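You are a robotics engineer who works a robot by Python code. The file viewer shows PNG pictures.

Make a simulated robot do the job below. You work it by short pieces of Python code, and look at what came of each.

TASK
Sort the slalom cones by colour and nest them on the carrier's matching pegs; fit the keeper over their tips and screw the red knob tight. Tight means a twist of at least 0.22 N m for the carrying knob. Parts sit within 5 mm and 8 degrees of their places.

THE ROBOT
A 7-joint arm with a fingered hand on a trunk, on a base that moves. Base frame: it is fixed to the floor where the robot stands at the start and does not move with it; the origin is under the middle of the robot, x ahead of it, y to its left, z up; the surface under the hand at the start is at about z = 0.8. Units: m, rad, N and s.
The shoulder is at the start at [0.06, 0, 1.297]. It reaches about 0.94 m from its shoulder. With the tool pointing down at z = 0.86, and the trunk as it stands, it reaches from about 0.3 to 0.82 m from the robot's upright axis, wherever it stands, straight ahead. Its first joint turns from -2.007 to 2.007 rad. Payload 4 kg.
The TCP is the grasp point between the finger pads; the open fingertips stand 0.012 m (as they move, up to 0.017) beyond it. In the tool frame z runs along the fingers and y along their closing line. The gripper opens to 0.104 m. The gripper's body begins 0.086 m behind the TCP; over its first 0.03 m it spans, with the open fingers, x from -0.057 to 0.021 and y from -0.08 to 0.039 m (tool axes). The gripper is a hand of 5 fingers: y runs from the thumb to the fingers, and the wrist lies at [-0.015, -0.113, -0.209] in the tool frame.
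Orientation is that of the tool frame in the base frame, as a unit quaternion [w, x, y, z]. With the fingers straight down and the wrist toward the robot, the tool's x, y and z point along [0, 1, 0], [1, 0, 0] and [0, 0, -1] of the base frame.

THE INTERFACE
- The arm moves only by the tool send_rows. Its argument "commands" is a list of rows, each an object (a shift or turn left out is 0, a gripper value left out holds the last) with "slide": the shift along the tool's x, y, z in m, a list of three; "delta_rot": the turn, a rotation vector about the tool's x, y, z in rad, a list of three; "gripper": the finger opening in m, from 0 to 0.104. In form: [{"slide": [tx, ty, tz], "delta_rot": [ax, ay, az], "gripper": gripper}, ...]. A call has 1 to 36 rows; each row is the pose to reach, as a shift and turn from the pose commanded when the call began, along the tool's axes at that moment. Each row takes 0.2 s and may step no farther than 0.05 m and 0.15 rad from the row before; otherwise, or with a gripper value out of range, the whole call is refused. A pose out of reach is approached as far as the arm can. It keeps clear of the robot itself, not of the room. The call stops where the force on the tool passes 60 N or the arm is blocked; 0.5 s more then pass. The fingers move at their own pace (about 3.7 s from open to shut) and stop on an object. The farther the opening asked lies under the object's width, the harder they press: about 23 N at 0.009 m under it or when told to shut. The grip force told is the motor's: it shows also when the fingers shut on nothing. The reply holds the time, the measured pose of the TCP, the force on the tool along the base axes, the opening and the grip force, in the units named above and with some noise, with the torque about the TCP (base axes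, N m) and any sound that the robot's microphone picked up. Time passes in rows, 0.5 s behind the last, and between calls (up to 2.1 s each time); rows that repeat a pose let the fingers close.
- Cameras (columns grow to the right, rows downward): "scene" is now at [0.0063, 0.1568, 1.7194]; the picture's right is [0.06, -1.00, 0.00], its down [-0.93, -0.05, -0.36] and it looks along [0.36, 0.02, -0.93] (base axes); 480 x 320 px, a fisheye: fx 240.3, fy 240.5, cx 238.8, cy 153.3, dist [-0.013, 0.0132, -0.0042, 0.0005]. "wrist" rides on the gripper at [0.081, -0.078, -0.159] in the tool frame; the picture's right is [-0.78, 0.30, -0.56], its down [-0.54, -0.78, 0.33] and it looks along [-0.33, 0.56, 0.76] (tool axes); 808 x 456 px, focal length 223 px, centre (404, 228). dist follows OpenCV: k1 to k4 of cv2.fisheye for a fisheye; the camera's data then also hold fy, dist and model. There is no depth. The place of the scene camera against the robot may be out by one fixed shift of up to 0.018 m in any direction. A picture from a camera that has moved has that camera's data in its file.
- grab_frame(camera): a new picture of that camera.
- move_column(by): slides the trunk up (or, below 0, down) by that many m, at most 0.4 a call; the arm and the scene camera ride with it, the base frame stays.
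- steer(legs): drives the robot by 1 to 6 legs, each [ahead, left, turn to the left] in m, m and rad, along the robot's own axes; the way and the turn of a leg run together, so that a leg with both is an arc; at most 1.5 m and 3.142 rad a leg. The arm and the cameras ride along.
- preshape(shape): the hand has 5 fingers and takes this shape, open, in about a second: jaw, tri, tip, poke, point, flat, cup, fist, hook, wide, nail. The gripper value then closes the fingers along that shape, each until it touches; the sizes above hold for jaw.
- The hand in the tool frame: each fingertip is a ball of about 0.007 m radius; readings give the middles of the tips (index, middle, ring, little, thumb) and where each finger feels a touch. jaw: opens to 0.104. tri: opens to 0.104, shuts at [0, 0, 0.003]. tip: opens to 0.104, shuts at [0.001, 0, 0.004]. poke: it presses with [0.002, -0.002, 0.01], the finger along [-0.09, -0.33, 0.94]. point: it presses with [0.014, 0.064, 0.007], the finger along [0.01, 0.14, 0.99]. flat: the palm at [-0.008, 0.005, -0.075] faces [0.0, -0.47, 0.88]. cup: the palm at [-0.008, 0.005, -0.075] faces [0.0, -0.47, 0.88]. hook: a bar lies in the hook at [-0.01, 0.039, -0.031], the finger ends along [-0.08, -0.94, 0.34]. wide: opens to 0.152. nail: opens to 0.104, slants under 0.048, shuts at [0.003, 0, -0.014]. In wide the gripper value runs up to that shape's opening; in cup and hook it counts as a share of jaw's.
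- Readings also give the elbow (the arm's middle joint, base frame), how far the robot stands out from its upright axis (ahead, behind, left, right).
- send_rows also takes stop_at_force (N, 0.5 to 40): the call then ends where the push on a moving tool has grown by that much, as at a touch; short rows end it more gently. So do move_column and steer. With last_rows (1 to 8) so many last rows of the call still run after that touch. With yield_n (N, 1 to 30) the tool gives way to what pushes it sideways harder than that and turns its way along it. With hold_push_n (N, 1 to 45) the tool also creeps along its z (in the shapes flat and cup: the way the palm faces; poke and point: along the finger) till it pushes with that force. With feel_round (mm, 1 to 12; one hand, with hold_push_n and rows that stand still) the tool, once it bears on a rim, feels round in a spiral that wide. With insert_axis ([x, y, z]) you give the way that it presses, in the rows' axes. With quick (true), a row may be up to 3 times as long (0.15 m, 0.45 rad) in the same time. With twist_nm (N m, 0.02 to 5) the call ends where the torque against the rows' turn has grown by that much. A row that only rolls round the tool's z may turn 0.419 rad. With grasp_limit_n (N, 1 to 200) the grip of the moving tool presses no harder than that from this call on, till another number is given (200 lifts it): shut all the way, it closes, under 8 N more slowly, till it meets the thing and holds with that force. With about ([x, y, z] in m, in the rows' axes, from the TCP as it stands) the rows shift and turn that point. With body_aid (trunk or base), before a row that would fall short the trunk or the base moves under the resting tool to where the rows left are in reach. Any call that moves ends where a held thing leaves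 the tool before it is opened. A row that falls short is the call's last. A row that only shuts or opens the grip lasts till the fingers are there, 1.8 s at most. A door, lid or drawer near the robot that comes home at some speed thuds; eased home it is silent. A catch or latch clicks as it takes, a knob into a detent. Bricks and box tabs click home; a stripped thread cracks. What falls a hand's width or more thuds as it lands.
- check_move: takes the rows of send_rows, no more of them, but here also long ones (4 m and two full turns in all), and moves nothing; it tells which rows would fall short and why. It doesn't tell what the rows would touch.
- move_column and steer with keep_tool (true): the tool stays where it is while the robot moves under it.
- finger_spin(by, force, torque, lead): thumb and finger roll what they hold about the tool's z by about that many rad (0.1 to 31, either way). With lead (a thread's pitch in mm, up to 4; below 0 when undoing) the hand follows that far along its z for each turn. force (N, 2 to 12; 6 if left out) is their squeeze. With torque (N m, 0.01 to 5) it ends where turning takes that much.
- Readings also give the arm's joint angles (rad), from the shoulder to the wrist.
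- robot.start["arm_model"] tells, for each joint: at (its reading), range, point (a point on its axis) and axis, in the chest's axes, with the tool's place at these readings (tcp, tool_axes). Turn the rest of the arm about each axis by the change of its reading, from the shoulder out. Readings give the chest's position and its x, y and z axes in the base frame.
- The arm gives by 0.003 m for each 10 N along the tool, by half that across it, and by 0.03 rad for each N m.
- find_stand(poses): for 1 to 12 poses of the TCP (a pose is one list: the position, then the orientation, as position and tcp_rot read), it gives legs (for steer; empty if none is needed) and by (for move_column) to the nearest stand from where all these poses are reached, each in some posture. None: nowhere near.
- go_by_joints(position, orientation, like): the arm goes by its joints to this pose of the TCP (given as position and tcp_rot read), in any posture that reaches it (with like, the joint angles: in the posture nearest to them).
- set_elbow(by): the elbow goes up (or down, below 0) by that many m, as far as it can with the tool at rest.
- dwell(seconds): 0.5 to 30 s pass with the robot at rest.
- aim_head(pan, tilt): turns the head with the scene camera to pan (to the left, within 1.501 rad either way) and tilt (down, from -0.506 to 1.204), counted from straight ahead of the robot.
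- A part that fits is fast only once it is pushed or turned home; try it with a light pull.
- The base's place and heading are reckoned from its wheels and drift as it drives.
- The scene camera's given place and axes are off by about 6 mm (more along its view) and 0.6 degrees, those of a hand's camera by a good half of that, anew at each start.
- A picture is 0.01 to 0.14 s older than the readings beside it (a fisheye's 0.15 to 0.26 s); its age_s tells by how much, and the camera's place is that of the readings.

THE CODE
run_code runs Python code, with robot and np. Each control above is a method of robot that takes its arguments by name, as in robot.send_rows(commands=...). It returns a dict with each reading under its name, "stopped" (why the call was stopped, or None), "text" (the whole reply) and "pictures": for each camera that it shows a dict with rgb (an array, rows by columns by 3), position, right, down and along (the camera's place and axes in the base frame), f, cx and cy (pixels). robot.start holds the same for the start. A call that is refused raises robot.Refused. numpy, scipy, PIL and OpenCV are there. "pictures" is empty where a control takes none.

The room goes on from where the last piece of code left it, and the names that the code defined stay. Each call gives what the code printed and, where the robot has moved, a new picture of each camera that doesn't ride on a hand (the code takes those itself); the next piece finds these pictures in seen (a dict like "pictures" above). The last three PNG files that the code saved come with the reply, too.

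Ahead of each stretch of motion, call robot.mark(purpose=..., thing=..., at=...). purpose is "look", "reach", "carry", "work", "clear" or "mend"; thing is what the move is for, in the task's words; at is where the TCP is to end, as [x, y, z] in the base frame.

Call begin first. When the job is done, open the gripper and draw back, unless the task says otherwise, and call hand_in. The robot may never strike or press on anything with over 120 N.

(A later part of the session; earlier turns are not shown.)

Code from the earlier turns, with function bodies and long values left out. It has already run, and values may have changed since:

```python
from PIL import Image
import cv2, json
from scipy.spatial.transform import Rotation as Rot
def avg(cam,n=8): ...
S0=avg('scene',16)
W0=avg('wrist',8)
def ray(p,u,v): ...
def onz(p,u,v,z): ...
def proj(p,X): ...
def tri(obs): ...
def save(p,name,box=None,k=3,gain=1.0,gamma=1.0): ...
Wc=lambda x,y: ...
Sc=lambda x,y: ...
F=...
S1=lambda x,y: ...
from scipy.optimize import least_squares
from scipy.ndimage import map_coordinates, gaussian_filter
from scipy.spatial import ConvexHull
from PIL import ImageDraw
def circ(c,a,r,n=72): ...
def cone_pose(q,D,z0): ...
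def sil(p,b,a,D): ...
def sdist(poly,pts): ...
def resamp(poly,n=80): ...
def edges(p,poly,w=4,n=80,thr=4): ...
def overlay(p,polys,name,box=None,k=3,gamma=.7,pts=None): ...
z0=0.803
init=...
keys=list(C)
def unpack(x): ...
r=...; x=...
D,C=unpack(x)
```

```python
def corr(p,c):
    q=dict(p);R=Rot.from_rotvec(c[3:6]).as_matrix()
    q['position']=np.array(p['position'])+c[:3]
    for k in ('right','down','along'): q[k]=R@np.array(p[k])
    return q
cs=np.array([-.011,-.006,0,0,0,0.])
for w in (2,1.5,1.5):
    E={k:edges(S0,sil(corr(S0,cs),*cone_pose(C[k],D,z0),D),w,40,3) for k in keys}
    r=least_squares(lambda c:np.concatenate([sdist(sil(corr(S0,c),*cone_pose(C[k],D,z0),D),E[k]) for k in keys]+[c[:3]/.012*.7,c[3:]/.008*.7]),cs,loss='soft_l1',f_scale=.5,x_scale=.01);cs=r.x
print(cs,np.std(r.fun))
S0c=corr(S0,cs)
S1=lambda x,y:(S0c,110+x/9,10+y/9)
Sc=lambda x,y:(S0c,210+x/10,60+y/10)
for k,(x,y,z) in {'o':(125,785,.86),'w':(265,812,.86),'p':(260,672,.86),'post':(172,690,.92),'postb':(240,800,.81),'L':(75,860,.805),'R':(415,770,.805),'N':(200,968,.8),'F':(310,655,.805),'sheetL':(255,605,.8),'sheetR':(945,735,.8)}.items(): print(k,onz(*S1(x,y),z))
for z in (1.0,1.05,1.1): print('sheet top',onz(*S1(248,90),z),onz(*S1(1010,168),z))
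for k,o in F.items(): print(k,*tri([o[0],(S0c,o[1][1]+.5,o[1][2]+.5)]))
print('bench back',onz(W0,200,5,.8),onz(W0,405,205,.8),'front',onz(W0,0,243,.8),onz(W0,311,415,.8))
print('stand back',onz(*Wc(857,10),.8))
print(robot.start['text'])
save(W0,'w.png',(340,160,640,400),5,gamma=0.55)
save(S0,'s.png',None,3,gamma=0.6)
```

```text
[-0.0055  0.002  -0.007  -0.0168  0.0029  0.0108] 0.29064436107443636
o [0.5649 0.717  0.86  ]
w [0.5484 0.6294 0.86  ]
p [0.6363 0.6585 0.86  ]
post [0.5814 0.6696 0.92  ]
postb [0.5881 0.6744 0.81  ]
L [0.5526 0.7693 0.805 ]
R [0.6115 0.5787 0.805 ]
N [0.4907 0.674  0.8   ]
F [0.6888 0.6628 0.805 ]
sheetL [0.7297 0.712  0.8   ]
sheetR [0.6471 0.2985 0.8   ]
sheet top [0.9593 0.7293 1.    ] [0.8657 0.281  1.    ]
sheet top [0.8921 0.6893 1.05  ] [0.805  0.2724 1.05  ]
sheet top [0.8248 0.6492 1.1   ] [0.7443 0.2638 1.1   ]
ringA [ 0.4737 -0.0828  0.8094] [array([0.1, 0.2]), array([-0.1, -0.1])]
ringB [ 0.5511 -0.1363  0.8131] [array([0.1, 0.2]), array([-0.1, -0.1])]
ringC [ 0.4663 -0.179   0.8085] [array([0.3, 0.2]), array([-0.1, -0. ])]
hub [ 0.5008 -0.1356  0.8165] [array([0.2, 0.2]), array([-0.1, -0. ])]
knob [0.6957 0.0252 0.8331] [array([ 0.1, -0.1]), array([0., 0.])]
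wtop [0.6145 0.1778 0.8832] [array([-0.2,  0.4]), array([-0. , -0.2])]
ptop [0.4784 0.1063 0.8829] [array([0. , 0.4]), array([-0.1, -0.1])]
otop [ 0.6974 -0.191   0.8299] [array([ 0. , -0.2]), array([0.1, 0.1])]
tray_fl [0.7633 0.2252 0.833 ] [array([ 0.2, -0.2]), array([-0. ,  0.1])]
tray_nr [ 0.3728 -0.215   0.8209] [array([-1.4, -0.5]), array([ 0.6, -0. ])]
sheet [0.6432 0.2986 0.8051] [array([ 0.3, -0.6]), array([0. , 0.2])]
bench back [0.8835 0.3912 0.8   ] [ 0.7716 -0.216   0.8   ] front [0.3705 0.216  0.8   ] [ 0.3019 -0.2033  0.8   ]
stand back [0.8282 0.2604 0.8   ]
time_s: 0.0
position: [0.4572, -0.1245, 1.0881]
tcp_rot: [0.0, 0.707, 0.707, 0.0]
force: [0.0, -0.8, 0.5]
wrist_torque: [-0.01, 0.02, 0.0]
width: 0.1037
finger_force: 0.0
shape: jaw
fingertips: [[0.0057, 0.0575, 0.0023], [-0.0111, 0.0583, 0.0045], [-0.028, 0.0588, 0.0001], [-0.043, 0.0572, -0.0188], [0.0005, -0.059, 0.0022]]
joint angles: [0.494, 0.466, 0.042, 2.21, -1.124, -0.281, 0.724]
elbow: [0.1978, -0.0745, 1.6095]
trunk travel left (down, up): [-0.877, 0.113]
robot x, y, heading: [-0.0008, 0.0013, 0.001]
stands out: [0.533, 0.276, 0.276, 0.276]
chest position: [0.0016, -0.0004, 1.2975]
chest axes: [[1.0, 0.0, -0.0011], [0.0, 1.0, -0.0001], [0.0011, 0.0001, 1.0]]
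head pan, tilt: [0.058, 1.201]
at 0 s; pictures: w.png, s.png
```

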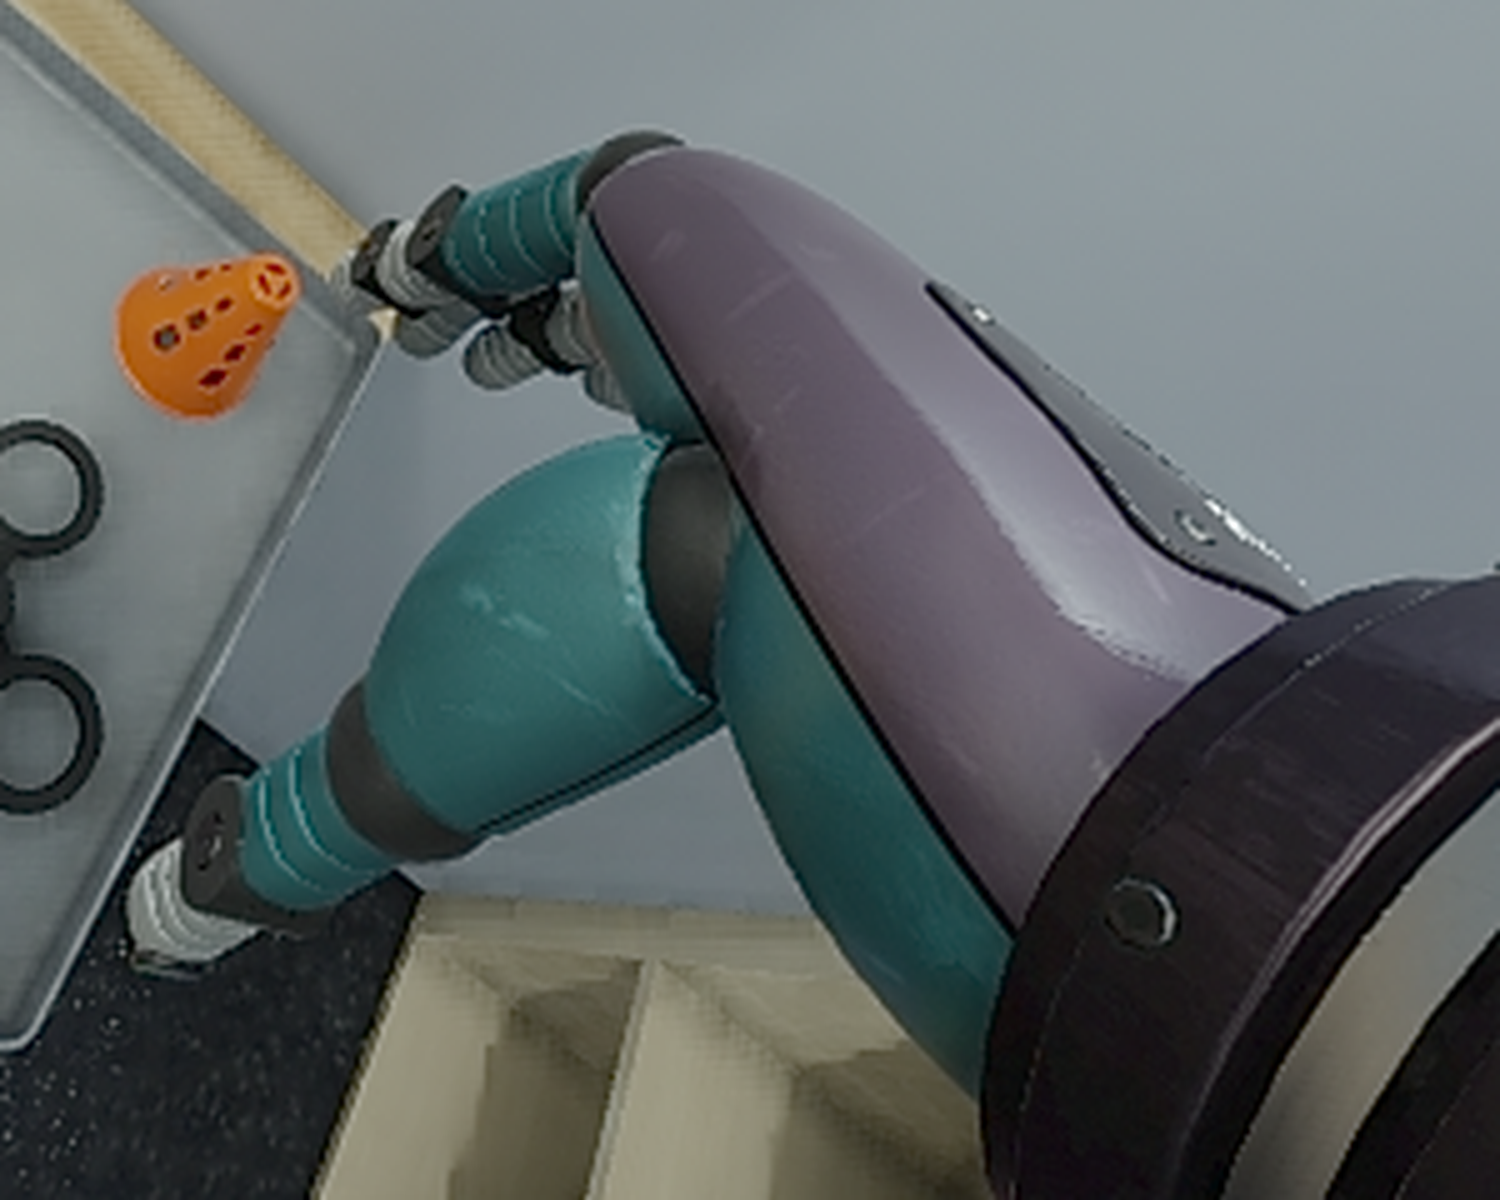

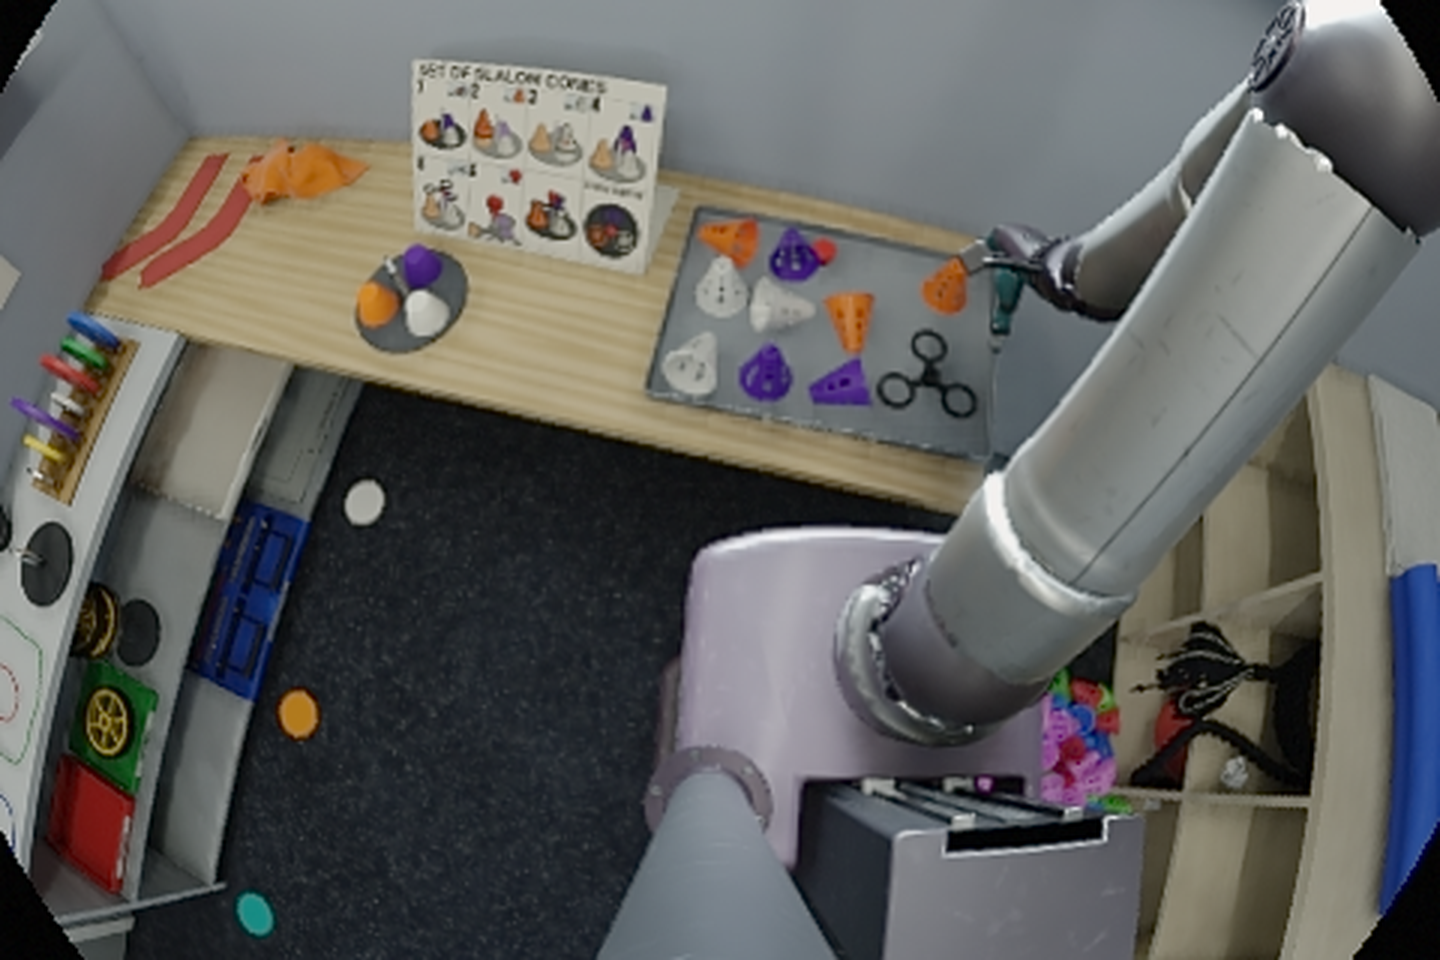

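```python
AM=robot.start['arm_model']; q0=np.array(AM['at']); QR=np.array(AM['range']); PT=np.array(AM['point']); AX=np.array(AM['axis']); AX/=np.linalg.norm(AX,axis=1)[:,None]
T0R=Rot.from_matrix(np.array(AM['tool_axes']).T).as_matrix(); T0p=np.array(AM['tcp'])
def rod(a,t):
    K=np.array([[0,-a[2],a[1]],[a[2],0,-a[0]],[-a[1],a[0],0]]);return np.eye(3)+np.sin(t)*K+(1-np.cos(t))*K@K
def fk(q,ch):
    R=ch[1].copy();t=ch[0].copy();P=[];A=[]
    for i in range(7):
        P.append(R@PT[i]+t);A.append(R@AX[i]);Ri=rod(AX[i],q[i]-q0[i]);t=t+R@(PT[i]-Ri@PT[i]);R=R@Ri
    return R@T0p+t,R@T0R,np.array(P),np.array(A)
def ik(p,R,q,ch,it=60,null=0.0):
    q=np.array(q,float)
    for k in range(it):
        x,Rx,P,A=fk(q,ch);e=np.r_[p-x,.3*Rot.from_matrix(R@Rx.T).as_rotvec()]
        if np.linalg.norm(e)<2e-4 and (null==0 or k>5): break
        J=np.vstack([np.cross(A,x-P).T,.3*A.T]);Ji=J.T@np.linalg.inv(J@J.T+1e-4*np.eye(6));dq=Ji@e
        if null and k<=5:
            m=(q-QR.mean(1))/(np.ptp(QR,axis=1)/2); dq+=(np.eye(7)-Ji@J)@(-null*m**5)
        dq*=min(1,.3/np.abs(dq).max()); q=np.clip(q+dq,QR[:,0],QR[:,1])
    return q,np.linalg.norm(e)
rad=np.radians; ez=np.array([0,0,1.])
def dirv(deg): return np.array([np.cos(rad(deg)),np.sin(rad(deg)),0])
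def TR(yaw,tilt=0,roll=0):
    # yaw: heading of tool y; tilt>0: hand leans to its -x (little finger) side, <0 to the index side; roll>0: wrist comes up
    y=dirv(yaw);z=-ez;x=np.cross(y,z)
    return np.stack([x,y,z],1)@rod([0,1,0],rad(tilt))@rod([1,0,0],rad(roll))
from scipy.spatial.transform import Slerp
def track(q,poses,ch,n=12):
    out=[]
    for (p0,a0),(p1,a1) in zip(poses[:-1],poses[1:]):
        em=0
        for s in np.linspace(0,1,n)[1:]:
            q,e=ik(np.array(p0)*(1-s)+np.array(p1)*s,TR(*(np.array(a0)*(1-s)+np.array(a1)*s)),q,ch,null=.2);em=max(em,e)
        out.append((q.copy(),em))
    return out
peg={'O':np.array([.565,.717]),'W':np.array([.548,.629]),'P':np.array([.636,.6585])}
for bx,by,bz,h in [(0.06,.28,1.2975,0),(0.06,.28,1.2,-10)]:
    ch=(np.array([bx,by,bz]),rod(ez,rad(h)));print(ch[0])
    home=(np.array([.52,.16,1.05]),(0,0))
    qh,_=ik(home[0],TR(0),q0,ch)
    for k in keys:
        b,a=cone_pose(C[k],D,z0);g=b+a*.058
        if len(C[k])==2: opts=[(0,0,30,0)]
        else:
            y=(np.degrees(C[k][2])-90+180)%360-180; opts=[(y,-25 if k not in('O1','P1') else 0,-30,80)]
            if k=='W2': opts+=[(y+360,-25,-30,80),(y+180,55,60,-50)]
        for y,t,y2,t2 in opts:
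            o=track(qh,[home,(g,(y,t)),(g+[0,0,.15],(y,t)),(np.r_[peg[k[0]],.89],(y2,t2))],ch)
            print(k,round(y),t,np.round(o[0][0],2),round(o[0][1],3),np.round(o[2][0],2),round(o[2][1],3))
```

```text
[0.06   0.28   1.2975]
O1 -28 0 [-0.18  1.48 -0.39  1.29  0.16 -0.13  0.56] 0.0 [-0.52  1.78  0.46  1.32  0.09 -1.43  1.01] 0.0
P1 -87 0 [-0.24  1.82 -1.06  0.83  0.64  0.75  1.4 ] 0.0 [-0.74  1.69 -0.07  1.29  0.36 -1.25  1.48] 0.0
W2 -171 -25 [ 0.5   2.03 -0.89  0.03  0.84  1.98  2.49] 0.096 [-1.49  1.91 -0.63  1.55  1.   -1.03  2.08] 0.0
W2 189 -25 [ 0.51  2.02 -1.02  0.03 -2.17 -1.97 -0.65] 0.094 [-0.26  1.81  0.48  1.55 -0.17 -1.57  0.97] 0.0
W2 9 55 [ 0.75  1.88 -0.22  0.56 -1.81 -1.42  1.85] 0.0 [-1.47  1.51 -0.63  1.62  0.82 -0.47 -0.63] 0.0
O2 98 -25 [ 0.64  1.62 -0.43  0.93 -1.94 -1.34 -0.17] 0.0 [-0.43  1.83  0.57  1.32 -0.03 -1.43  0.91] 0.0
W1 -107 -25 [-0.6   1.81 -1.01  1.24  0.8   1.2   1.41] 0.0 [-1.17  1.75 -0.35  1.55  0.74 -1.3   1.83] 0.0
P2 13 -25 [ 0.36  1.46 -0.38  1.9  -0.39 -1.06 -0.27] 0.0 [-0.09  1.92  0.74  1.29 -0.37 -1.25  0.77] 0.0
W3 0 0 [ 0.18  1.24 -0.13  1.7  -0.5  -0.5   0.35] 0.0 [-0.82  1.2  -0.17  1.62  0.05 -0.3   0.24] 0.0
P3 0 0 [ 0.45  1.23 -0.2   1.98 -0.66 -0.8   0.18] 0.0 [-0.69  1.3  -0.1   1.27  0.07 -0.07  0.1 ] 0.0
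O3 0 0 [ 0.7   1.67 -0.47  0.57 -1.76 -0.77  1.61] 0.0 [-1.02  1.31 -0.33  1.34 -0.29 -0.08  0.8 ] 0.0
[0.06 0.28 1.2 ]
O1 -28 0 [ 0.41  1.37  0.77  1.46 -2.12  0.75  1.81] 0.0 [-0.11  1.96  1.07  1.8  -2.86  1.35  3.  ] 0.281
P1 -87 0 [ 0.25  1.41  0.56  1.05 -1.48  1.12  2.15] 0.0 [ 0.12  2.06  1.16  1.77 -2.86  1.14  3.  ] 0.282
W2 -171 -25 [ 0.24  1.57 -0.02  0.55 -0.03  1.78  2.43] 0.0 [-1.55  1.56 -0.54  1.79  0.76 -1.14  1.99] 0.0
W2 189 -25 [ 0.02  1.68 -0.89  0.55 -2.34 -1.87 -0.95] 0.0 [-0.6   1.46  0.36  1.79  0.12 -1.57  1.12] 0.0
W2 9 55 [ 0.55  1.54 -0.15  0.98 -1.87 -1.38  1.78] 0.0 [-1.78  1.35 -0.83  1.76  0.57 -0.31 -0.4 ] 0.0
O2 98 -25 [ 0.48  1.33 -0.31  1.18 -2.1  -1.32 -0.14] 0.0 [-0.8   1.46  0.35  1.56  0.3  -1.41  1.09] 0.0
W1 -107 -25 [ 0.    1.24  0.29  1.42 -0.8   1.3   2.28] 0.0 [-1.42  1.49 -0.42  1.79  0.69 -1.24  1.88] 0.0
P2 13 -25 [ 0.24  1.13 -0.33  2.12 -0.5  -0.95 -0.33] 0.0 [-0.37  1.57  0.6   1.54 -0.08 -1.31  0.86] 0.0
W3 0 0 [-0.01  0.96 -0.13  1.86 -0.64 -0.39  0.47] 0.0 [-1.09  0.96 -0.27  1.72 -0.27 -0.15  0.59] 0.0
P3 0 0 [ 0.38  0.9  -0.08  2.15 -0.74 -0.61  0.18] 0.0 [-0.89  1.08 -0.11  1.37 -0.05  0.06  0.21] 0.0
O3 0 0 [ 0.46  1.4  -0.46  0.84 -1.79 -0.81  1.59] 0.0 [-1.11  1.06 -0.19  1.43 -0.83  0.08  1.18] 0.0
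at 0 s; pictures: none, as the robot has not moved
```

```python
robot.mark(purpose='reach',thing='orange slalom cone',at=[0.658,-0.173,0.865])
last=robot.preshape(shape='tri'); print(last['text'])
W1=avg('wrist',4)
def pose(r):
    q=r['tcp_rot'];return np.array(r['position'],float),Rot.from_quat([q[1],q[2],q[3],q[0]]).as_matrix()
p,R=pose(last)
overlay(W1,[],'w.png',(340,160,640,400),5,gamma=0.55,pts=proj(W1,p+np.array(last['fingertips']+[[0,0,0]])@R.T))
print(R.T@(W1['position']-p),R.T@W1['right'],R.T@W1['down'],R.T@W1['along'])
```

```text
time_s: 0.9
position: [0.4574, -0.1245, 1.0886]
tcp_rot: [0.0, 0.707, 0.707, 0.0]
force: [-0.2, 0.4, -0.6]
wrist_torque: [-0.02, 0.05, 0.01]
width: 0.1022
finger_force: 0.1
shape: tri
fingertips: [[0.0086, 0.058, 0.0027], [-0.0089, 0.0589, 0.0044], [-0.0253, -0.0075, -0.0505], [-0.0354, -0.0089, -0.0558], [0.0005, -0.059, 0.0022]]
joint angles: [0.496, 0.464, 0.045, 2.208, -1.131, -0.278, 0.73]
elbow: [0.2002, -0.0738, 1.6094]
trunk travel left (down, up): [-0.877, 0.113]
robot x, y, heading: [-0.0008, 0.0013, 0.001]
stands out: [0.534, 0.276, 0.276, 0.276]
chest position: [0.0016, -0.0004, 1.2975]
chest axes: [[1.0, 0.0, -0.0011], [0.0, 1.0, -0.0001], [0.0011, 0.0001, 1.0]]
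head pan, tilt: [0.058, 1.201]
[ 0.0828 -0.0781 -0.1585] [-0.7755  0.2969 -0.5571] [-0.5352 -0.7772  0.331 ] [-0.3347  0.5549  0.7617]
at 1 s; pictures: scene, w.png
```

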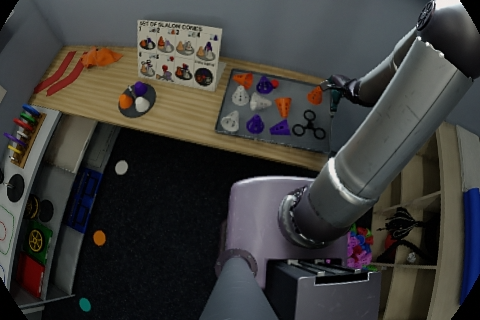

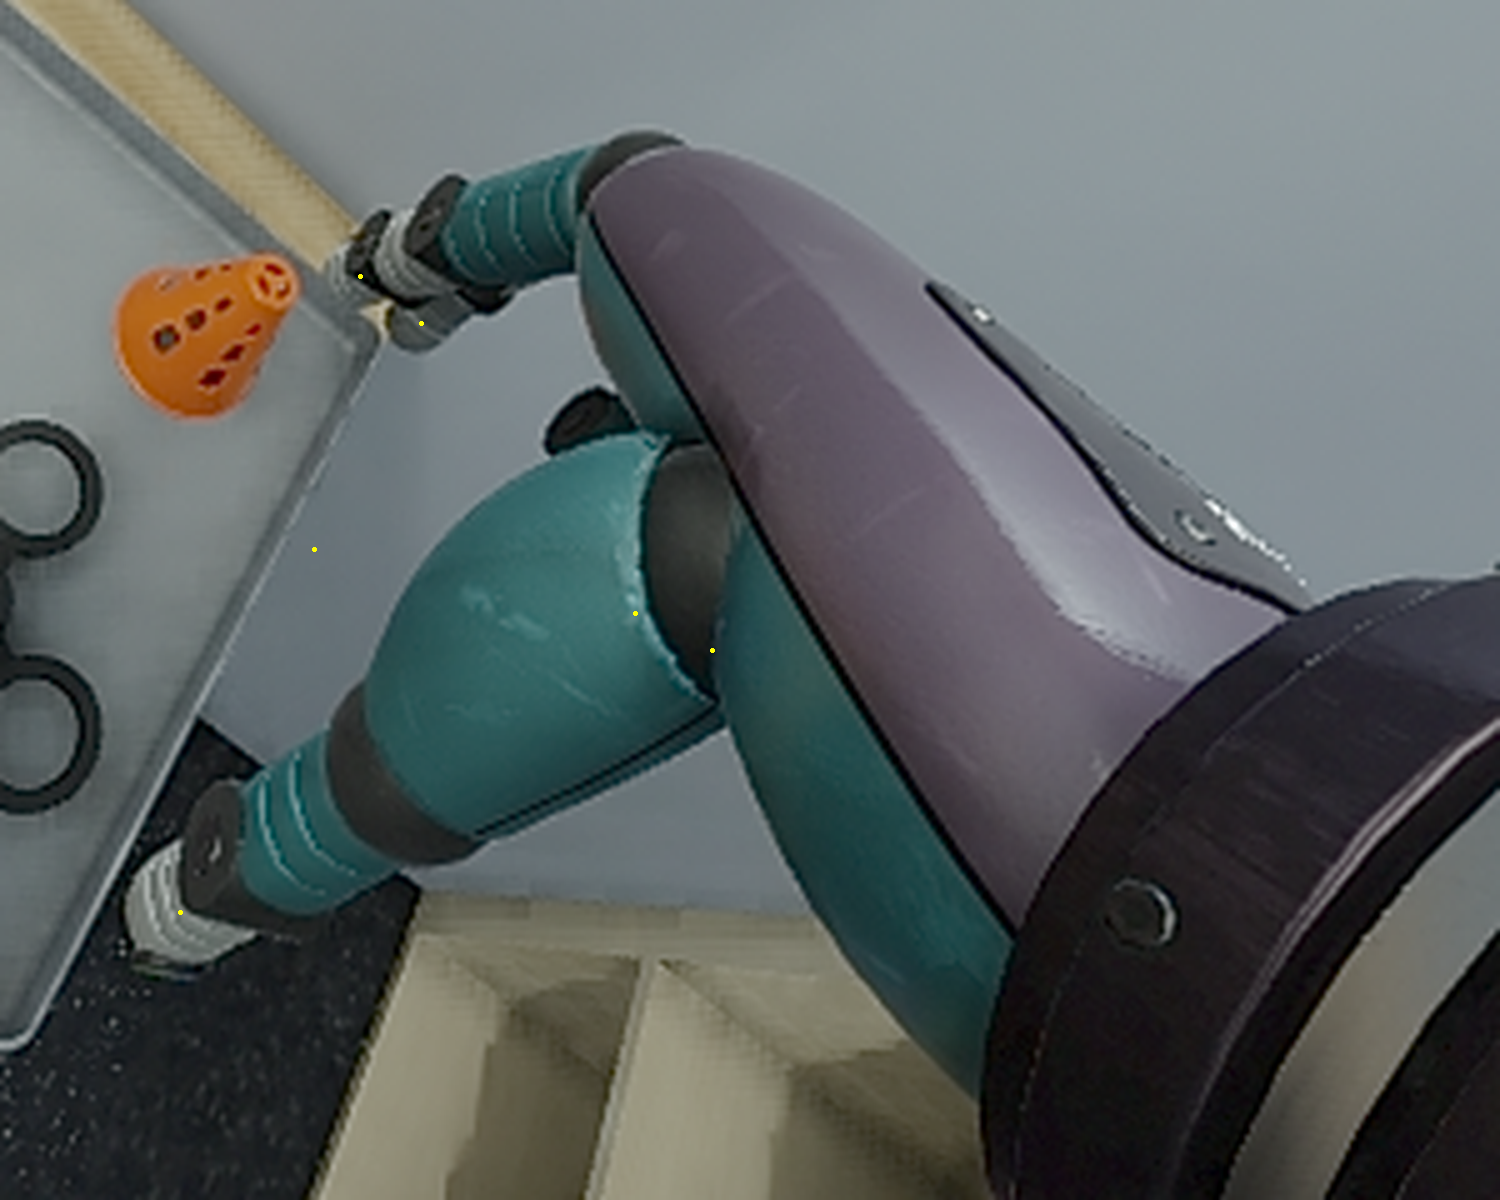

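```python
def toolpt(P,r,x,y,X):
    p,R=pose(r);o=R.T@(P['position']-p);d=R.T@ray(P,340+x/5,160+y/5);return o+d*(X-o[0])/d[0]
for n,x,y,X in [('ringknuckle',588,425,-.020),('ringknuckle',588,425,-.027),('idxDIP',372,240,.015),('idxPIP',433,218,.016),('idxMCP',625,165,.018),('thIP',215,850,.008),('thMP',400,790,.002),('thbase',690,570,.005),('flange',1150,720,.03),('flange',1030,1000,.026)]:
    print(n,toolpt(W1,last,x,y,X))
# carrier fit in the head picture
def carrier_polys(p,x):
    cx,cy,th,Rp,R1,r1,H,Rd,zt=x
    out=[sil(p,np.array([cx+Rp*np.cos(th+i*2*np.pi/3),cy+Rp*np.sin(th+i*2*np.pi/3),zt]),ez,[R1,r1,H]) for i in range(3)]
    out.append(sil(p,np.array([cx,cy,.8]),ez,[Rd,Rd,zt-.8]));return out
xc=np.array([.585,.67,rad(112),.055,.034,.013,.06,.1,.808])
for w in (2,1.5,1.5):
    E=[edges(S0c,P,w,40,3) for P in carrier_polys(S0c,xc)]
    r=least_squares(lambda x:np.concatenate([sdist(P,e) for P,e in zip(carrier_polys(S0c,x),E)]+[[(x[8]-.808)/.003]]),xc,loss='soft_l1',f_scale=.4,x_scale=.01);xc=r.x
print(xc,np.degrees(xc[2]))
overlay(S0c,carrier_polys(S0c,xc),'s.png',(110,70,170,125),16,pts=proj(S0c,[[xc[0],xc[1],z] for z in (.81,.88,.9,.92,.94)]))
```

```text
ringknuckle [-0.02    0.0256 -0.039 ]
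ringknuckle [-0.027   0.0327 -0.0309]
idxDIP [ 0.015   0.056  -0.0102]
idxPIP [ 0.016   0.0481 -0.0325]
idxMCP [ 0.018   0.028  -0.0805]
thIP [ 0.008  -0.0528 -0.0159]
thMP [ 0.002  -0.0431 -0.0445]
thbase [ 0.005  -0.0235 -0.087 ]
flange [ 0.03   -0.0534 -0.1363]
flange [ 0.026  -0.064  -0.1286]
[0.5867 0.6756 1.9251 0.0554 0.0346 0.0197 0.0447 0.0992 0.8073] 110.30080493985874
at 1 s; pictures: s.png
```

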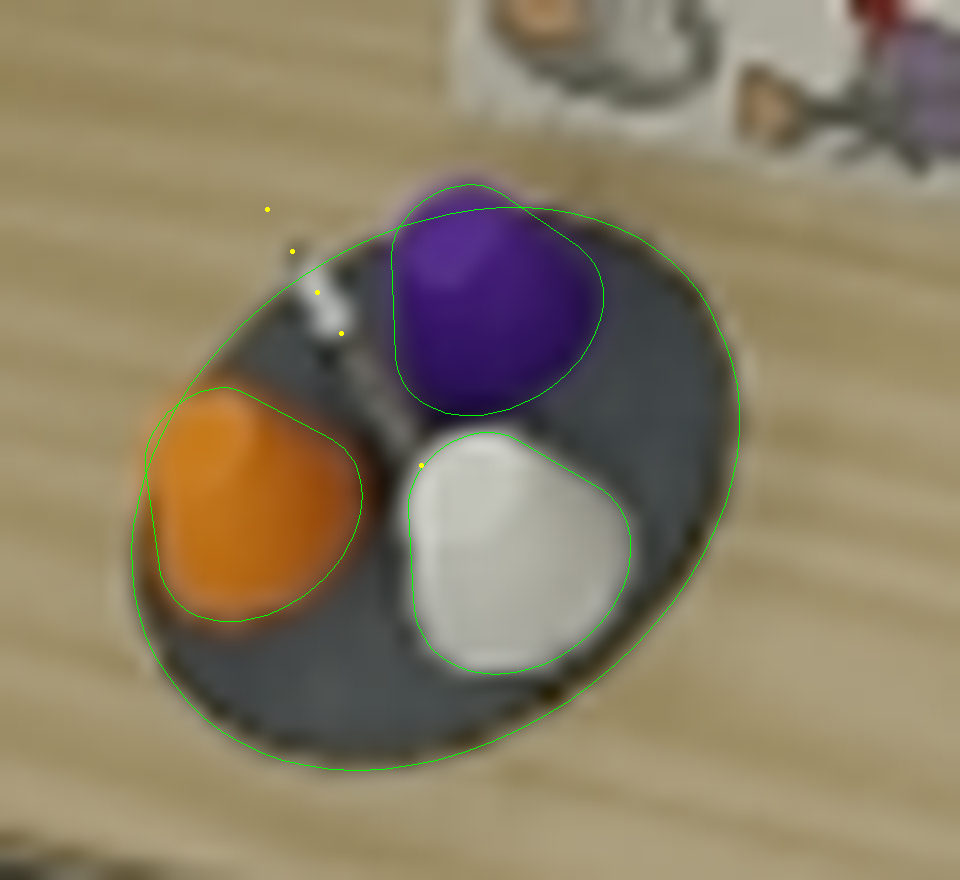

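```python
def seg(a,b,ra,rb,n=4): return [np.r_[np.array(a)*(1-s)+np.array(b)*s,ra*(1-s)+rb*s] for s in np.linspace(0,1,n)]
def hand(w):
    s=w/.104; L=lambda a,b:a+(b-a)*s; G={}
    f=[]
    for x in (.0086,-.0089):
        tip=(x,w/2+.007,.003);dip=(x,L(.014,.056),-.010);pip=(x,L(.028,.048),-.0325);mcp=(x,.028,-.08)
        f+=seg(tip,dip,.007,.008,3)+seg(dip,pip,.008,.009)+seg(pip,mcp,.009,.013,6)
    tip=(0,-w/2-.007,.003);ip=(0,L(-.016,-.053),-.016);mp=(0,L(-.024,-.043),-.0445)
    f+=seg(tip,ip,.007,.009,3)+seg(ip,mp,.009,.013)+seg(mp,(0,-.0235,-.087),.016,.02)
    G['fing']=f
    G['curl']=seg((-.0253,-.0075,-.0505),(-.026,.003,-.042),.007,.008,2)+seg((-.026,.003,-.042),(-.027,.026,-.039),.008,.009)+seg((-.027,.026,-.039),(-.026,.028,-.083),.009,.012)+seg((-.0354,-.009,-.056),(-.041,.02,-.048),.007,.009)+seg((-.041,.02,-.048),(-.045,.025,-.088),.009,.012)
    G['palm']=sum([seg((x,.018,-.09),(x*.6-.006,-.04,-.115),.018,.024) for x in (.003,-.018,-.039)],[])
    G['wrist']=seg((-.015,-.06,-.138),(-.015,-.113,-.209),.046,.06)
    G['cam']=seg((.086,-.084,-.168),(.03,-.08,-.165),.033,.025,3)
    return {k:np.array(v) for k,v in G.items()}
def sd_cone(X,b,a,D):
    R,r,H=D;d=X-b;h=d@a;rho=np.linalg.norm(d-np.outer(h,a),axis=1);P=np.stack([rho,h],1)
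    V=np.array([[0,0],[R,0],[r,H],[0,H]]);m=np.full(len(X),9.)
    for A,B in zip(V[:-1],V[1:]):
        t=np.clip((P-A)@(B-A)/((B-A)@(B-A)),0,1);m=np.minimum(m,np.linalg.norm(P-A-np.outer(t,B-A),axis=1))
    return np.where((h>0)&(h<H)&(rho<R+(r-R)*h/H),-m,m)
def sd_box(X,c,R,e):
    q=np.abs((X-c)@R)-e;return np.linalg.norm(np.maximum(q,0),axis=1)+np.minimum(q.max(1),0)
nb=dirv(-10);ub=dirv(80);RB=np.stack([nb,ub,ez],1)
stack={'O':0,'W':0,'P':0}; pitch=.007; ztop=.922; zt=.808
def pegxy(c):
    t=xc[2]+'OWP'.index(c)*2*np.pi/3;return xc[:2]+xc[3]*np.array([np.cos(t),np.sin(t)])
ontray=set(keys); knob=np.array([.6957,.0252])
def world(skip=(),st=None):
    st=st or stack;O={}
    O['table']=lambda X:sd_box(X,RB@[.565,.7,.783],RB,[.24,.85,.02])
    O['wall']=lambda X:.802-X@nb
    Rs=RB@rod([0,1,0],np.arctan2(.158,.255));O['sheet']=lambda X:sd_box(X,RB@[.662,.617,.9275],Rs,[.003,.213,.152])
    O['rim']=lambda X:np.min([sd_box(X,RB@c,RB,e) for c,e in (([.403,.108,.812],[.002,.255,.012]),([.72,.108,.812],[.002,.255,.012]),([.562,.361,.812],[.16,.002,.012]),([.562,-.148,.812],[.16,.002,.012]))],0)
    for k in ontray:
        if k not in skip: O[k]=lambda X,k=k:sd_cone(X,*cone_pose(C[k],D,z0),D)
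    O['knob']=lambda X:sd_cone(X,np.r_[knob,z0],ez,[.02,.02,.032])
    O['post']=lambda X:sd_cone(X,np.r_[xc[:2],.8],ez,[.007,.005,ztop-.8])
    for c in 'OWP':
        if 'peg'+c in skip: continue
        O['peg'+c]=lambda X,c=c:sd_cone(X,np.r_[pegxy(c),zt+pitch*max(st[c]-1,0)],ez,D if st[c] else [.035,.02,.046])
    return {k:v for k,v in O.items() if k not in skip}
def clear(p,R,w,O,n=3):
    out=[]
    for g,S in hand(w).items():
        X=p+S[:,:3]@R.T
        for k,f in O.items(): out.append((round(float((f(X)-S[:,3]).min())*1000),g,k))
    return sorted(out)[:n]
full={'O':3,'W':3,'P':3}
for c in 'OWP':
    print(c,pegxy(c),'yaw:',list(range(-135,91,15)))
    O=world(('peg'+c,),full)
    for t in (-70,-50,-30,-15,0,20,40,60,75,90):
        print(t,[clear(np.r_[pegxy(c),.89],TR(y,t),.058,O)[0][0] for y in range(-135,91,15)])
for k in keys:
    if len(C[k])==3:
        b,a=cone_pose(C[k],D,z0);g=b+a*.06+[0,0,.004];y=np.degrees(C[k][2])-90
        O=world((k,'table'))
        print(k,g,[(t,clear(g,TR(y,t),.066,O,1)[0]) for t in (0,-10,-20,-30,-40)])
        print('   flip',[(t,clear(g,TR(y+180,t),.066,O,1)[0]) for t in (0,20,40,50,60)])
```

```text
O [0.5675 0.7276] yaw: [-135, -120, -105, -90, -75, -60, -45, -30, -15, 0, 15, 30, 45, 60, 75, 90]
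-70 [-31, -25, -8, 0, 4, 7, 10, 18, 27, 31, 46, 46, 37, 27, 18, 10]
-50 [-8, -13, -8, -1, 4, 6, 8, 16, 25, 35, 44, 46, 37, 28, 19, 11]
-30 [7, -1, -6, -1, 2, 5, 8, 15, 24, 33, 42, 44, 38, 29, 19, 11]
-15 [20, 10, 2, -1, 3, 4, 7, 14, 19, 23, 28, 32, 34, 29, 20, 12]
0 [30, 20, 10, 3, 2, 2, 4, 6, 7, 8, 13, 18, 22, 24, 15, 8]
20 [31, 21, 12, 6, 4, 3, -2, 0, -5, -10, -6, 0, 6, 8, 2, 0]
40 [31, 22, 13, 7, 5, 2, -2, -9, -9, -8, -5, -9, -1, -7, -9, -1]
60 [33, 23, 14, 8, 6, 3, -3, -16, -18, -12, -7, -16, -18, -17, -9, -14]
75 [35, 25, 16, 9, 7, 4, -2, -23, -29, -22, -9, -23, -29, -22, -33, -56]
90 [12, 24, 18, 10, 7, 4, -11, -33, -36, -35, -22, -33, -36, -35, -62, -57]
W [0.5513 0.633 ] yaw: [-135, -120, -105, -90, -75, -60, -45, -30, -15, 0, 15, 30, 45, 60, 75, 90]
-70 [-31, -29, -34, -17, -17, -10, -5, -2, -6, -14, -8, 0, 4, 7, 10, 18]
-50 [-8, -10, -2, -13, -12, -7, 4, 6, -7, -13, -8, -1, 4, 6, 8, 16]
-30 [7, 3, -3, -4, 3, 10, 19, 17, 7, -1, -6, -1, 2, 5, 8, 15]
-15 [6, 3, 2, 7, 15, 24, 32, 29, 20, 10, 2, -1, 3, 4, 7, 14]
0 [4, 5, 10, 18, 26, 35, 43, 40, 30, 20, 10, 3, 2, 2, 4, 6]
20 [4, 8, 14, 22, 32, 41, 49, 40, 31, 21, 12, 6, 4, 3, -2, 0]
40 [5, 7, 13, 22, 31, 40, 49, 41, 31, 22, 13, 7, 5, 2, -2, -9]
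60 [5, 7, 13, 21, 30, 40, 48, 42, 33, 23, 14, 8, 6, 3, -3, -16]
75 [5, 7, 12, 21, 30, 39, 48, 44, 35, 25, 16, 9, 7, 1, -33, -56]
90 [5, 7, 12, 21, 30, 30, 29, 24, 16, 12, 12, 10, 7, -30, -61, -56]
P [0.6414 0.6663] yaw: [-135, -120, -105, -90, -75, -60, -45, -30, -15, 0, 15, 30, 45, 60, 75, 90]
-70 [-53, -53, -43, -4, 26, 27, 18, 10, 7, 4, -1, -11, -17, -10, -5, -2]
-50 [-42, -35, -22, 19, 37, 28, 19, 11, 7, 4, -2, -13, -12, -7, 4, 6]
-30 [-29, -29, -16, 26, 38, 29, 19, 11, 7, 3, -3, -4, 3, 10, 19, 17]
-15 [13, 17, 28, 32, 34, 29, 20, 12, 6, 3, 2, 7, 15, 24, 32, 29]
0 [7, 8, 13, 18, 22, 24, 15, 8, 4, 5, 10, 18, 26, 35, 43, 40]
20 [-5, -10, -6, 0, 6, 8, 2, 0, 4, 8, 14, 22, 32, 41, 49, 40]
40 [-9, -8, -5, -9, -1, -7, -9, -1, 5, 7, 13, 22, 31, 30, 6, -18]
60 [-18, -12, -7, -16, -18, -17, -9, 1, 5, 7, 13, 21, 11, -28, -62, -50]
75 [-29, -22, -9, -23, -29, -22, -9, 1, 5, 7, 12, 9, -26, -57, -45, -41]
90 [-36, -35, -22, -33, -36, -35, -22, -5, 5, 7, 12, -7, -57, -45, -33, -33]
O1 [0.7172 0.1981 0.8245] [(0, (-2, 'fing', 'rim')), (-10, (-2, 'fing', 'rim')), (-20, (-3, 'fing', 'rim')), (-30, (-18, 'cam', 'sheet')), (-40, (-34, 'cam', 'sheet'))]
   flip [(0, (-42, 'wrist', 'wall')), (20, (-64, 'wrist', 'wall')), (40, (-82, 'wrist', 'wall')), (50, (-90, 'wrist', 'wall')), (60, (-95, 'wrist', 'wall'))]
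P1 [0.7172 0.0752 0.8245] [(0, (-10, 'fing', 'knob')), (-10, (-16, 'cam', 'wall')), (-20, (-39, 'cam', 'wall')), (-30, (-59, 'cam', 'wall')), (-40, (-74, 'cam', 'wall'))]
   flip [(0, (-2, 'fing', 'knob')), (20, (-61, 'wrist', 'wall')), (40, (-119, 'wrist', 'wall')), (50, (-142, 'wrist', 'wall')), (60, (-161, 'wrist', 'wall'))]
W2 [0.5874 0.0631 0.8245] [(0, (19, 'fing', 'P1')), (-10, (19, 'fing', 'P1')), (-20, (19, 'fing', 'P1')), (-30, (13, 'fing', 'O2')), (-40, (2, 'palm', 'O2'))]
   flip [(0, (9, 'curl', 'O2')), (20, (-9, 'curl', 'O2')), (40, (-17, 'curl', 'O2')), (50, (-20, 'curl', 'O2')), (60, (-24, 'curl', 'O2'))]
O2 [ 0.5453 -0.0173  0.8245] [(0, (29, 'fing', 'W2')), (-10, (29, 'fing', 'W2')), (-20, (25, 'fing', 'P2')), (-30, (15, 'fing', 'P2')), (-40, (3, 'palm', 'P2'))]
   flip [(0, (13, 'curl', 'P2')), (20, (-7, 'curl', 'P2')), (40, (-15, 'curl', 'P2')), (50, (-19, 'curl', 'P2')), (60, (-25, 'palm', 'P2'))]
W1 [0.5124 0.1961 0.8245] [(0, (16, 'fing', 'P3')), (-10, (16, 'fing', 'P3')), (-20, (16, 'fing', 'P3')), (-30, (16, 'fing', 'P3')), (-40, (14, 'palm', 'W3'))]
   flip [(0, (16, 'fing', 'P3')), (20, (10, 'palm', 'W3')), (40, (-17, 'palm', 'W3')), (50, (-28, 'palm', 'W3')), (60, (-36, 'palm', 'W3'))]
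P2 [0.4561 0.0249 0.8245] [(0, (-4, 'fing', 'rim')), (-10, (-4, 'fing', 'rim')), (-20, (-4, 'fing', 'rim')), (-30, (-3, 'fing', 'rim')), (-40, (-6, 'fing', 'P3'))]
   flip [(0, (-7, 'fing', 'rim')), (20, (-7, 'fing', 'rim')), (40, (-9, 'palm', 'P3')), (50, (-15, 'fing', 'P3')), (60, (-21, 'fing', 'P3'))]
at 1 s; pictures: none, as the robot has not moved
```

```python
def gp(k,h=.06,dz=.004):
    b,a=cone_pose(C[k],D,z0);return b+a*h+[0,0,dz]
PP=lambda c:np.r_[pegxy(c),.885]
jobs={'O2':(gp('O2'),(98,-28),'O',(-108,80)),'O1':(gp('O1'),(-28,-15),'O',(-108,88)),'W1':(gp('W1'),(-107,-35),'W',(-60,73)),
'W2':(gp('W2'),(-171,-25),'W',(-60,83)),'W2f':(gp('W2'),(9,50),'W',(95,-58)),'P2':(gp('P2'),(13,-35),'P',(15,73)),'P1':(gp('P1'),(-87,0),'P',(12,90)),'kp':(np.array([.501,-.1356,.815]),(-40,0),'W',(0,0))}
for by,bz in [(.34,1.12),(.38,1.2),(.38,1.12),(.42,1.15)]:
    ch=(np.array([by*.176+.005,by,bz]),np.eye(3));print(ch[0])
    home=(np.array([.52,.4,1.0]),(-20,0)); qh,_=ik(home[0],TR(-20),[0,.8,0,1.9,0,-.2,.3],ch)
    for k,(g,a,c,a2) in jobs.items():
        o=track(qh,[home,(g,a),(g+[0,0,.15],a),(PP(c),a2)],ch)
        print(k,np.round(o[0][0],2),round(o[0][1],3),np.round(o[2][0],2),round(o[2][1],3))
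```

```text
[0.0648 0.34   1.12  ]
O2 [ 1.46  1.65  1.36  1.05 -0.73  1.41 -2.44] 0.0 [-0.97  1.6   0.42  0.66  1.59 -2.01  0.69] 0.0
O1 [-0.35  1.17 -0.7   1.46  0.38  0.2   0.22] 0.0 [-1.27  2.2  -2.57  0.59  1.2   1.93  3.  ] 0.079
W1 [-0.46  1.42 -1.02  1.37  0.41  1.36  1.19] 0.0 [-1.95  1.93 -1.2   1.95  0.82  0.14  2.65] 0.058
W2 [ 0.35  1.57 -0.83  0.44  0.63  2.    2.13] 0.0 [-1.95  2.15 -1.21  1.92  0.73  0.24  3.  ] 0.134
W2f [ 1.33  1.66  1.11  0.95 -0.23  1.18 -0.74] 0.0 [-0.2   0.89  0.38  2.14 -0.25 -0.91 -1.49] 0.0
P2 [ 0.34  0.97 -0.57  2.16 -0.6  -0.98 -0.29] 0.0 [-0.06  1.21  0.21  1.52 -1.21 -0.98  1.71] 0.0
P1 [-0.22  1.46 -1.09  1.09  0.63  0.8   1.08] 0.0 [ 0.4   1.64  0.87  1.45 -1.66 -0.7   1.65] 0.0
kp [ 1.17  1.03  0.28  1.51 -0.49  0.01  0.08] 0.0 [-1.33  0.9  -0.79  1.85  0.7   0.15  0.23] 0.0
[0.0719 0.38   1.2   ]
O2 [ 0.84  1.52 -0.39  0.74 -2.11 -1.55 -0.08] 0.0 [-1.03  1.69  0.16  0.7   1.87 -1.84  0.82] 0.0
O1 [-0.21  1.32 -0.61  1.37  0.39  0.07  0.19] 0.0 [-1.13  1.79 -0.13  0.58  2.08 -1.84  0.82] 0.0
W1 [-0.39  1.66 -1.08  1.27  0.61  1.3   1.13] 0.0 [-1.62  1.58 -0.64  1.89  1.48 -0.67  1.72] 0.0
W2 [ 0.65  1.89 -0.9   0.03  0.74  2.01  2.33] 0.095 [-1.95  2.27 -0.92  1.96  0.83  0.33  3.  ] 0.289
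W2f [ 0.88  1.69 -0.2   0.55 -1.97 -1.52  1.93] 0.0 [-0.61  1.12 -0.15  2.1  -0.33 -1.24 -1.09] 0.0
P2 [ 0.44  1.26 -0.55  1.97 -0.54 -1.08 -0.28] 0.0 [ 0.09  1.42  0.29  1.42 -1.35 -0.97  1.62] 0.0
P1 [-0.12  1.65 -1.12  0.96  0.75  0.73  1.08] 0.0 [ 0.41  1.77  0.74  1.31 -1.77 -0.86  1.7 ] 0.0
kp [ 1.24  1.28  0.34  1.29 -0.98  0.02  0.44] 0.0 [-1.01  0.94 -0.41  1.91  0.8  -0.18  0.01] 0.0
[0.0719 0.38   1.12  ]
O2 [ 1.41  1.64  1.33  0.87 -0.69  1.5  -2.55] 0.0 [-0.87  1.5   0.46  0.93  1.6  -2.    0.85] 0.0
O1 [-0.23  1.14 -0.63  1.46  0.31  0.16  0.17] 0.0 [-1.33  2.35 -2.57  0.87  1.21  1.88  3.  ] 0.039
W1 [-0.39  1.43 -1.04  1.37  0.41  1.31  1.13] 0.0 [-1.89  1.63 -0.96  2.05  1.48 -0.29  1.8 ] 0.0
W2 [ 0.52  1.65 -0.73  0.17  0.52  2.01  2.17] 0.035 [-1.95  2.14 -1.1   2.04  0.77  0.15  3.  ] 0.163
W2f [ 1.27  1.64  1.    0.77 -0.09  1.3  -0.83] 0.0 [ 0.08  0.95  0.55  2.22 -0.32 -0.9  -1.65] 0.0
P2 [ 0.54  0.94 -0.47  2.08 -0.71 -0.91 -0.33] 0.0 [ 0.03  1.19  0.22  1.57 -1.28 -1.01  1.7 ] 0.0
P1 [-0.14  1.45 -1.06  1.06  0.61  0.76  1.04] 0.0 [ 0.55  1.69  0.94  1.5  -1.86 -0.64  1.72] 0.0
kp [ 1.27  1.1   0.38  1.38 -0.47  0.11 -0.05] 0.0 [-1.26  0.82 -0.74  1.96  1.07  0.07 -0.23] 0.0
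[0.0789 0.42   1.15  ]
O2 [ 1.32  1.73  1.39  0.59 -0.77  1.62 -2.67] 0.0 [-0.78  1.53  0.52  1.08  1.55 -2.    0.98] 0.001
O1 [-0.1   1.18 -0.56  1.43  0.28  0.08  0.13] 0.0 [-1.16  1.54 -0.18  1.01  2.13 -1.72  0.95] 0.0
W1 [-0.32  1.54 -1.08  1.33  0.49  1.26  1.06] 0.0 [-1.41  1.33 -0.49  2.09  1.19 -0.94  1.78] 0.0
W2 [ 0.72  1.84 -0.85  0.03  0.64  2.01  2.27] 0.114 [-1.95  2.19 -0.89  2.13  0.86  0.18  3.  ] 0.263
W2f [ 1.19  1.8   1.22  0.43 -0.33  1.5  -0.84] 0.0 [ 0.17  1.04  0.48  2.24 -0.48 -0.97 -1.65] 0.0
P2 [ 0.69  1.04 -0.4   1.95 -0.77 -0.9  -0.36] 0.0 [ 0.14  1.27  0.23  1.56 -1.37 -1.03  1.66] 0.0
P1 [-0.04  1.52 -1.06  0.99  0.65  0.73  1.  ] 0.0 [ 0.88  2.44  1.63  1.47 -0.8   0.55 -0.07] 0.0
kp [ 1.37  1.26  0.52  1.21 -0.7   0.2   0.01] 0.0 [-0.78  0.72 -0.22  2.05  1.02 -0.26 -0.42] 0.0
at 1 s; pictures: none, as the robot has not moved
```

```python
cmd={'p':np.array([.4573,-.1245,1.0883]),'a':np.array([0.,0,0])}
def plan(wps,v=.2,om=.66,sm=.6,start=None):
    st=start or cmd; X=[np.r_[st['p'],st['a']]];T=[0];G=[]
    for wp in wps:
        o=wp[2] if len(wp)>2 else {}
        x=np.r_[wp[0],(list(wp[1])+[0,0])[:3]]
        t=max(np.linalg.norm(x[:3]-X[-1][:3])/o.get('v',v),np.linalg.norm(rad(x[3:]-X[-1][3:]))/om,o.get('t',.01))
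        if 'g' in o: G.append((T[-1],o['g']))
        X.append(x);T.append(T[-1]+t)
    X=np.array(X);n=int(np.ceil((T[-1]+sm)/.2-.3));out=[]
    for t in np.linspace(0,T[-1]+sm,n+1)[1:]:
        ts=np.linspace(t-sm,t,25);x=np.array([np.interp(ts,T,X[:,i]).mean() for i in range(6)])
        g=[w for tg,w in G if t>=tg+(sm/2 if tg>0 else 0)]
        out.append((x[:3],x[3:],g[-1] if g else None))
    return out
def torows(path,st=None):
    st=st or cmd;R0=TR(*st['a']);rows=[]
    for p,a,g in path:
        r={'slide':(R0.T@(p-st['p'])).tolist(),'delta_rot':Rot.from_matrix(R0.T@TR(*a)).as_rotvec().tolist()}
        if g is not None: r['gripper']=float(g)
        rows.append(r)
    return rows
def brief(r):
    p,R=pose(r)
    print('t',r['time_s'],'stop',r['stopped'],'p',p,'err mm',np.round((p-cmd['p'])*1000,1),'deg',np.round(np.degrees(Rot.from_matrix(R@TR(*cmd['a']).T).as_rotvec()),1),'F',r['force'],'w',r['width'],'ff',r['finger_force'],'\n q',r['joint angles'],'chest',r['chest position'])
    for l in r['text'].split('\n'):
        if l.split(':')[0] not in ('time_s','position','tcp_rot','force','wrist_torque','width','finger_force','shape','fingertips','joint angles','elbow','trunk travel left (down, up)','robot x, y, heading','stands out','chest position','chest axes','head pan, tilt'): print('  |',l)
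def run(path,**kw):
    global last
    last=robot.send_rows(commands=torows(path),**kw)
    if last['stopped'] is None: cmd['p'],cmd['a']=path[-1][0].copy(),path[-1][1].copy()
    else: resync()
    brief(last);return last
def resync():
    p,R=pose(last);cmd['p']=p
    cmd['a']=least_squares(lambda a:Rot.from_matrix(R@TR(*a).T).as_rotvec(),cmd['a']).x
def pclear(path,w,O,n=3):
    o=[]
    for i,(p,a,g) in enumerate(path): o+=[c+(i,) for c in clear(p,TR(*a),w,O,2)]
    s={}
    for c in sorted(o): s.setdefault(c[1:3],c)
    return list(s.values())[:n]
g=np.r_[C['O3'],z0+.062]-TR(-5,-20)[:,2]*.003
path=plan([(g+[-.015,.008,.085],(-5,-20),{'g':.068}),(g+[0,0,.045],(-5,-20),{'v':.12})])
print(len(path),pclear(path,.068,world()))
print(robot.check_move(commands=torows(path))['text'])
run(path)
W2=avg('wrist',4)
overlay(W2,[sil(W2,*cone_pose(C[k],D,z0),D) for k in ('O3','O2','P1','P2')],'w.png',None,2)
```

```text
11 [(32, 'fing', 'O3', 10), (69, 'curl', 'O3', 10), (80, 'fing', 'wall', 8)]
every row is in reach
fingertips at the last pose, as now bent (base frame): [[0.715, -0.17, 0.908], [0.715, -0.186, 0.912], [0.648, -0.177, 0.969], [0.646, -0.185, 0.977], [0.598, -0.167, 0.911]]
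t 4.3 stop None p [ 0.6562 -0.1715  0.9129] err mm [-1.7  0.4  0.1] deg [0.  0.2 0.2] F [0.5, 0.5, -0.6] w 0.0681 ff 0.1 
 q [-0.101, 1.278, -0.459, 1.424, -0.312, -0.168, 0.393] chest [0.003, 0.0005, 1.2974]
  | joints allow a turn about the tool's z of: [2.094, -0.349]
at 4 s; pictures: scene, w.png
```

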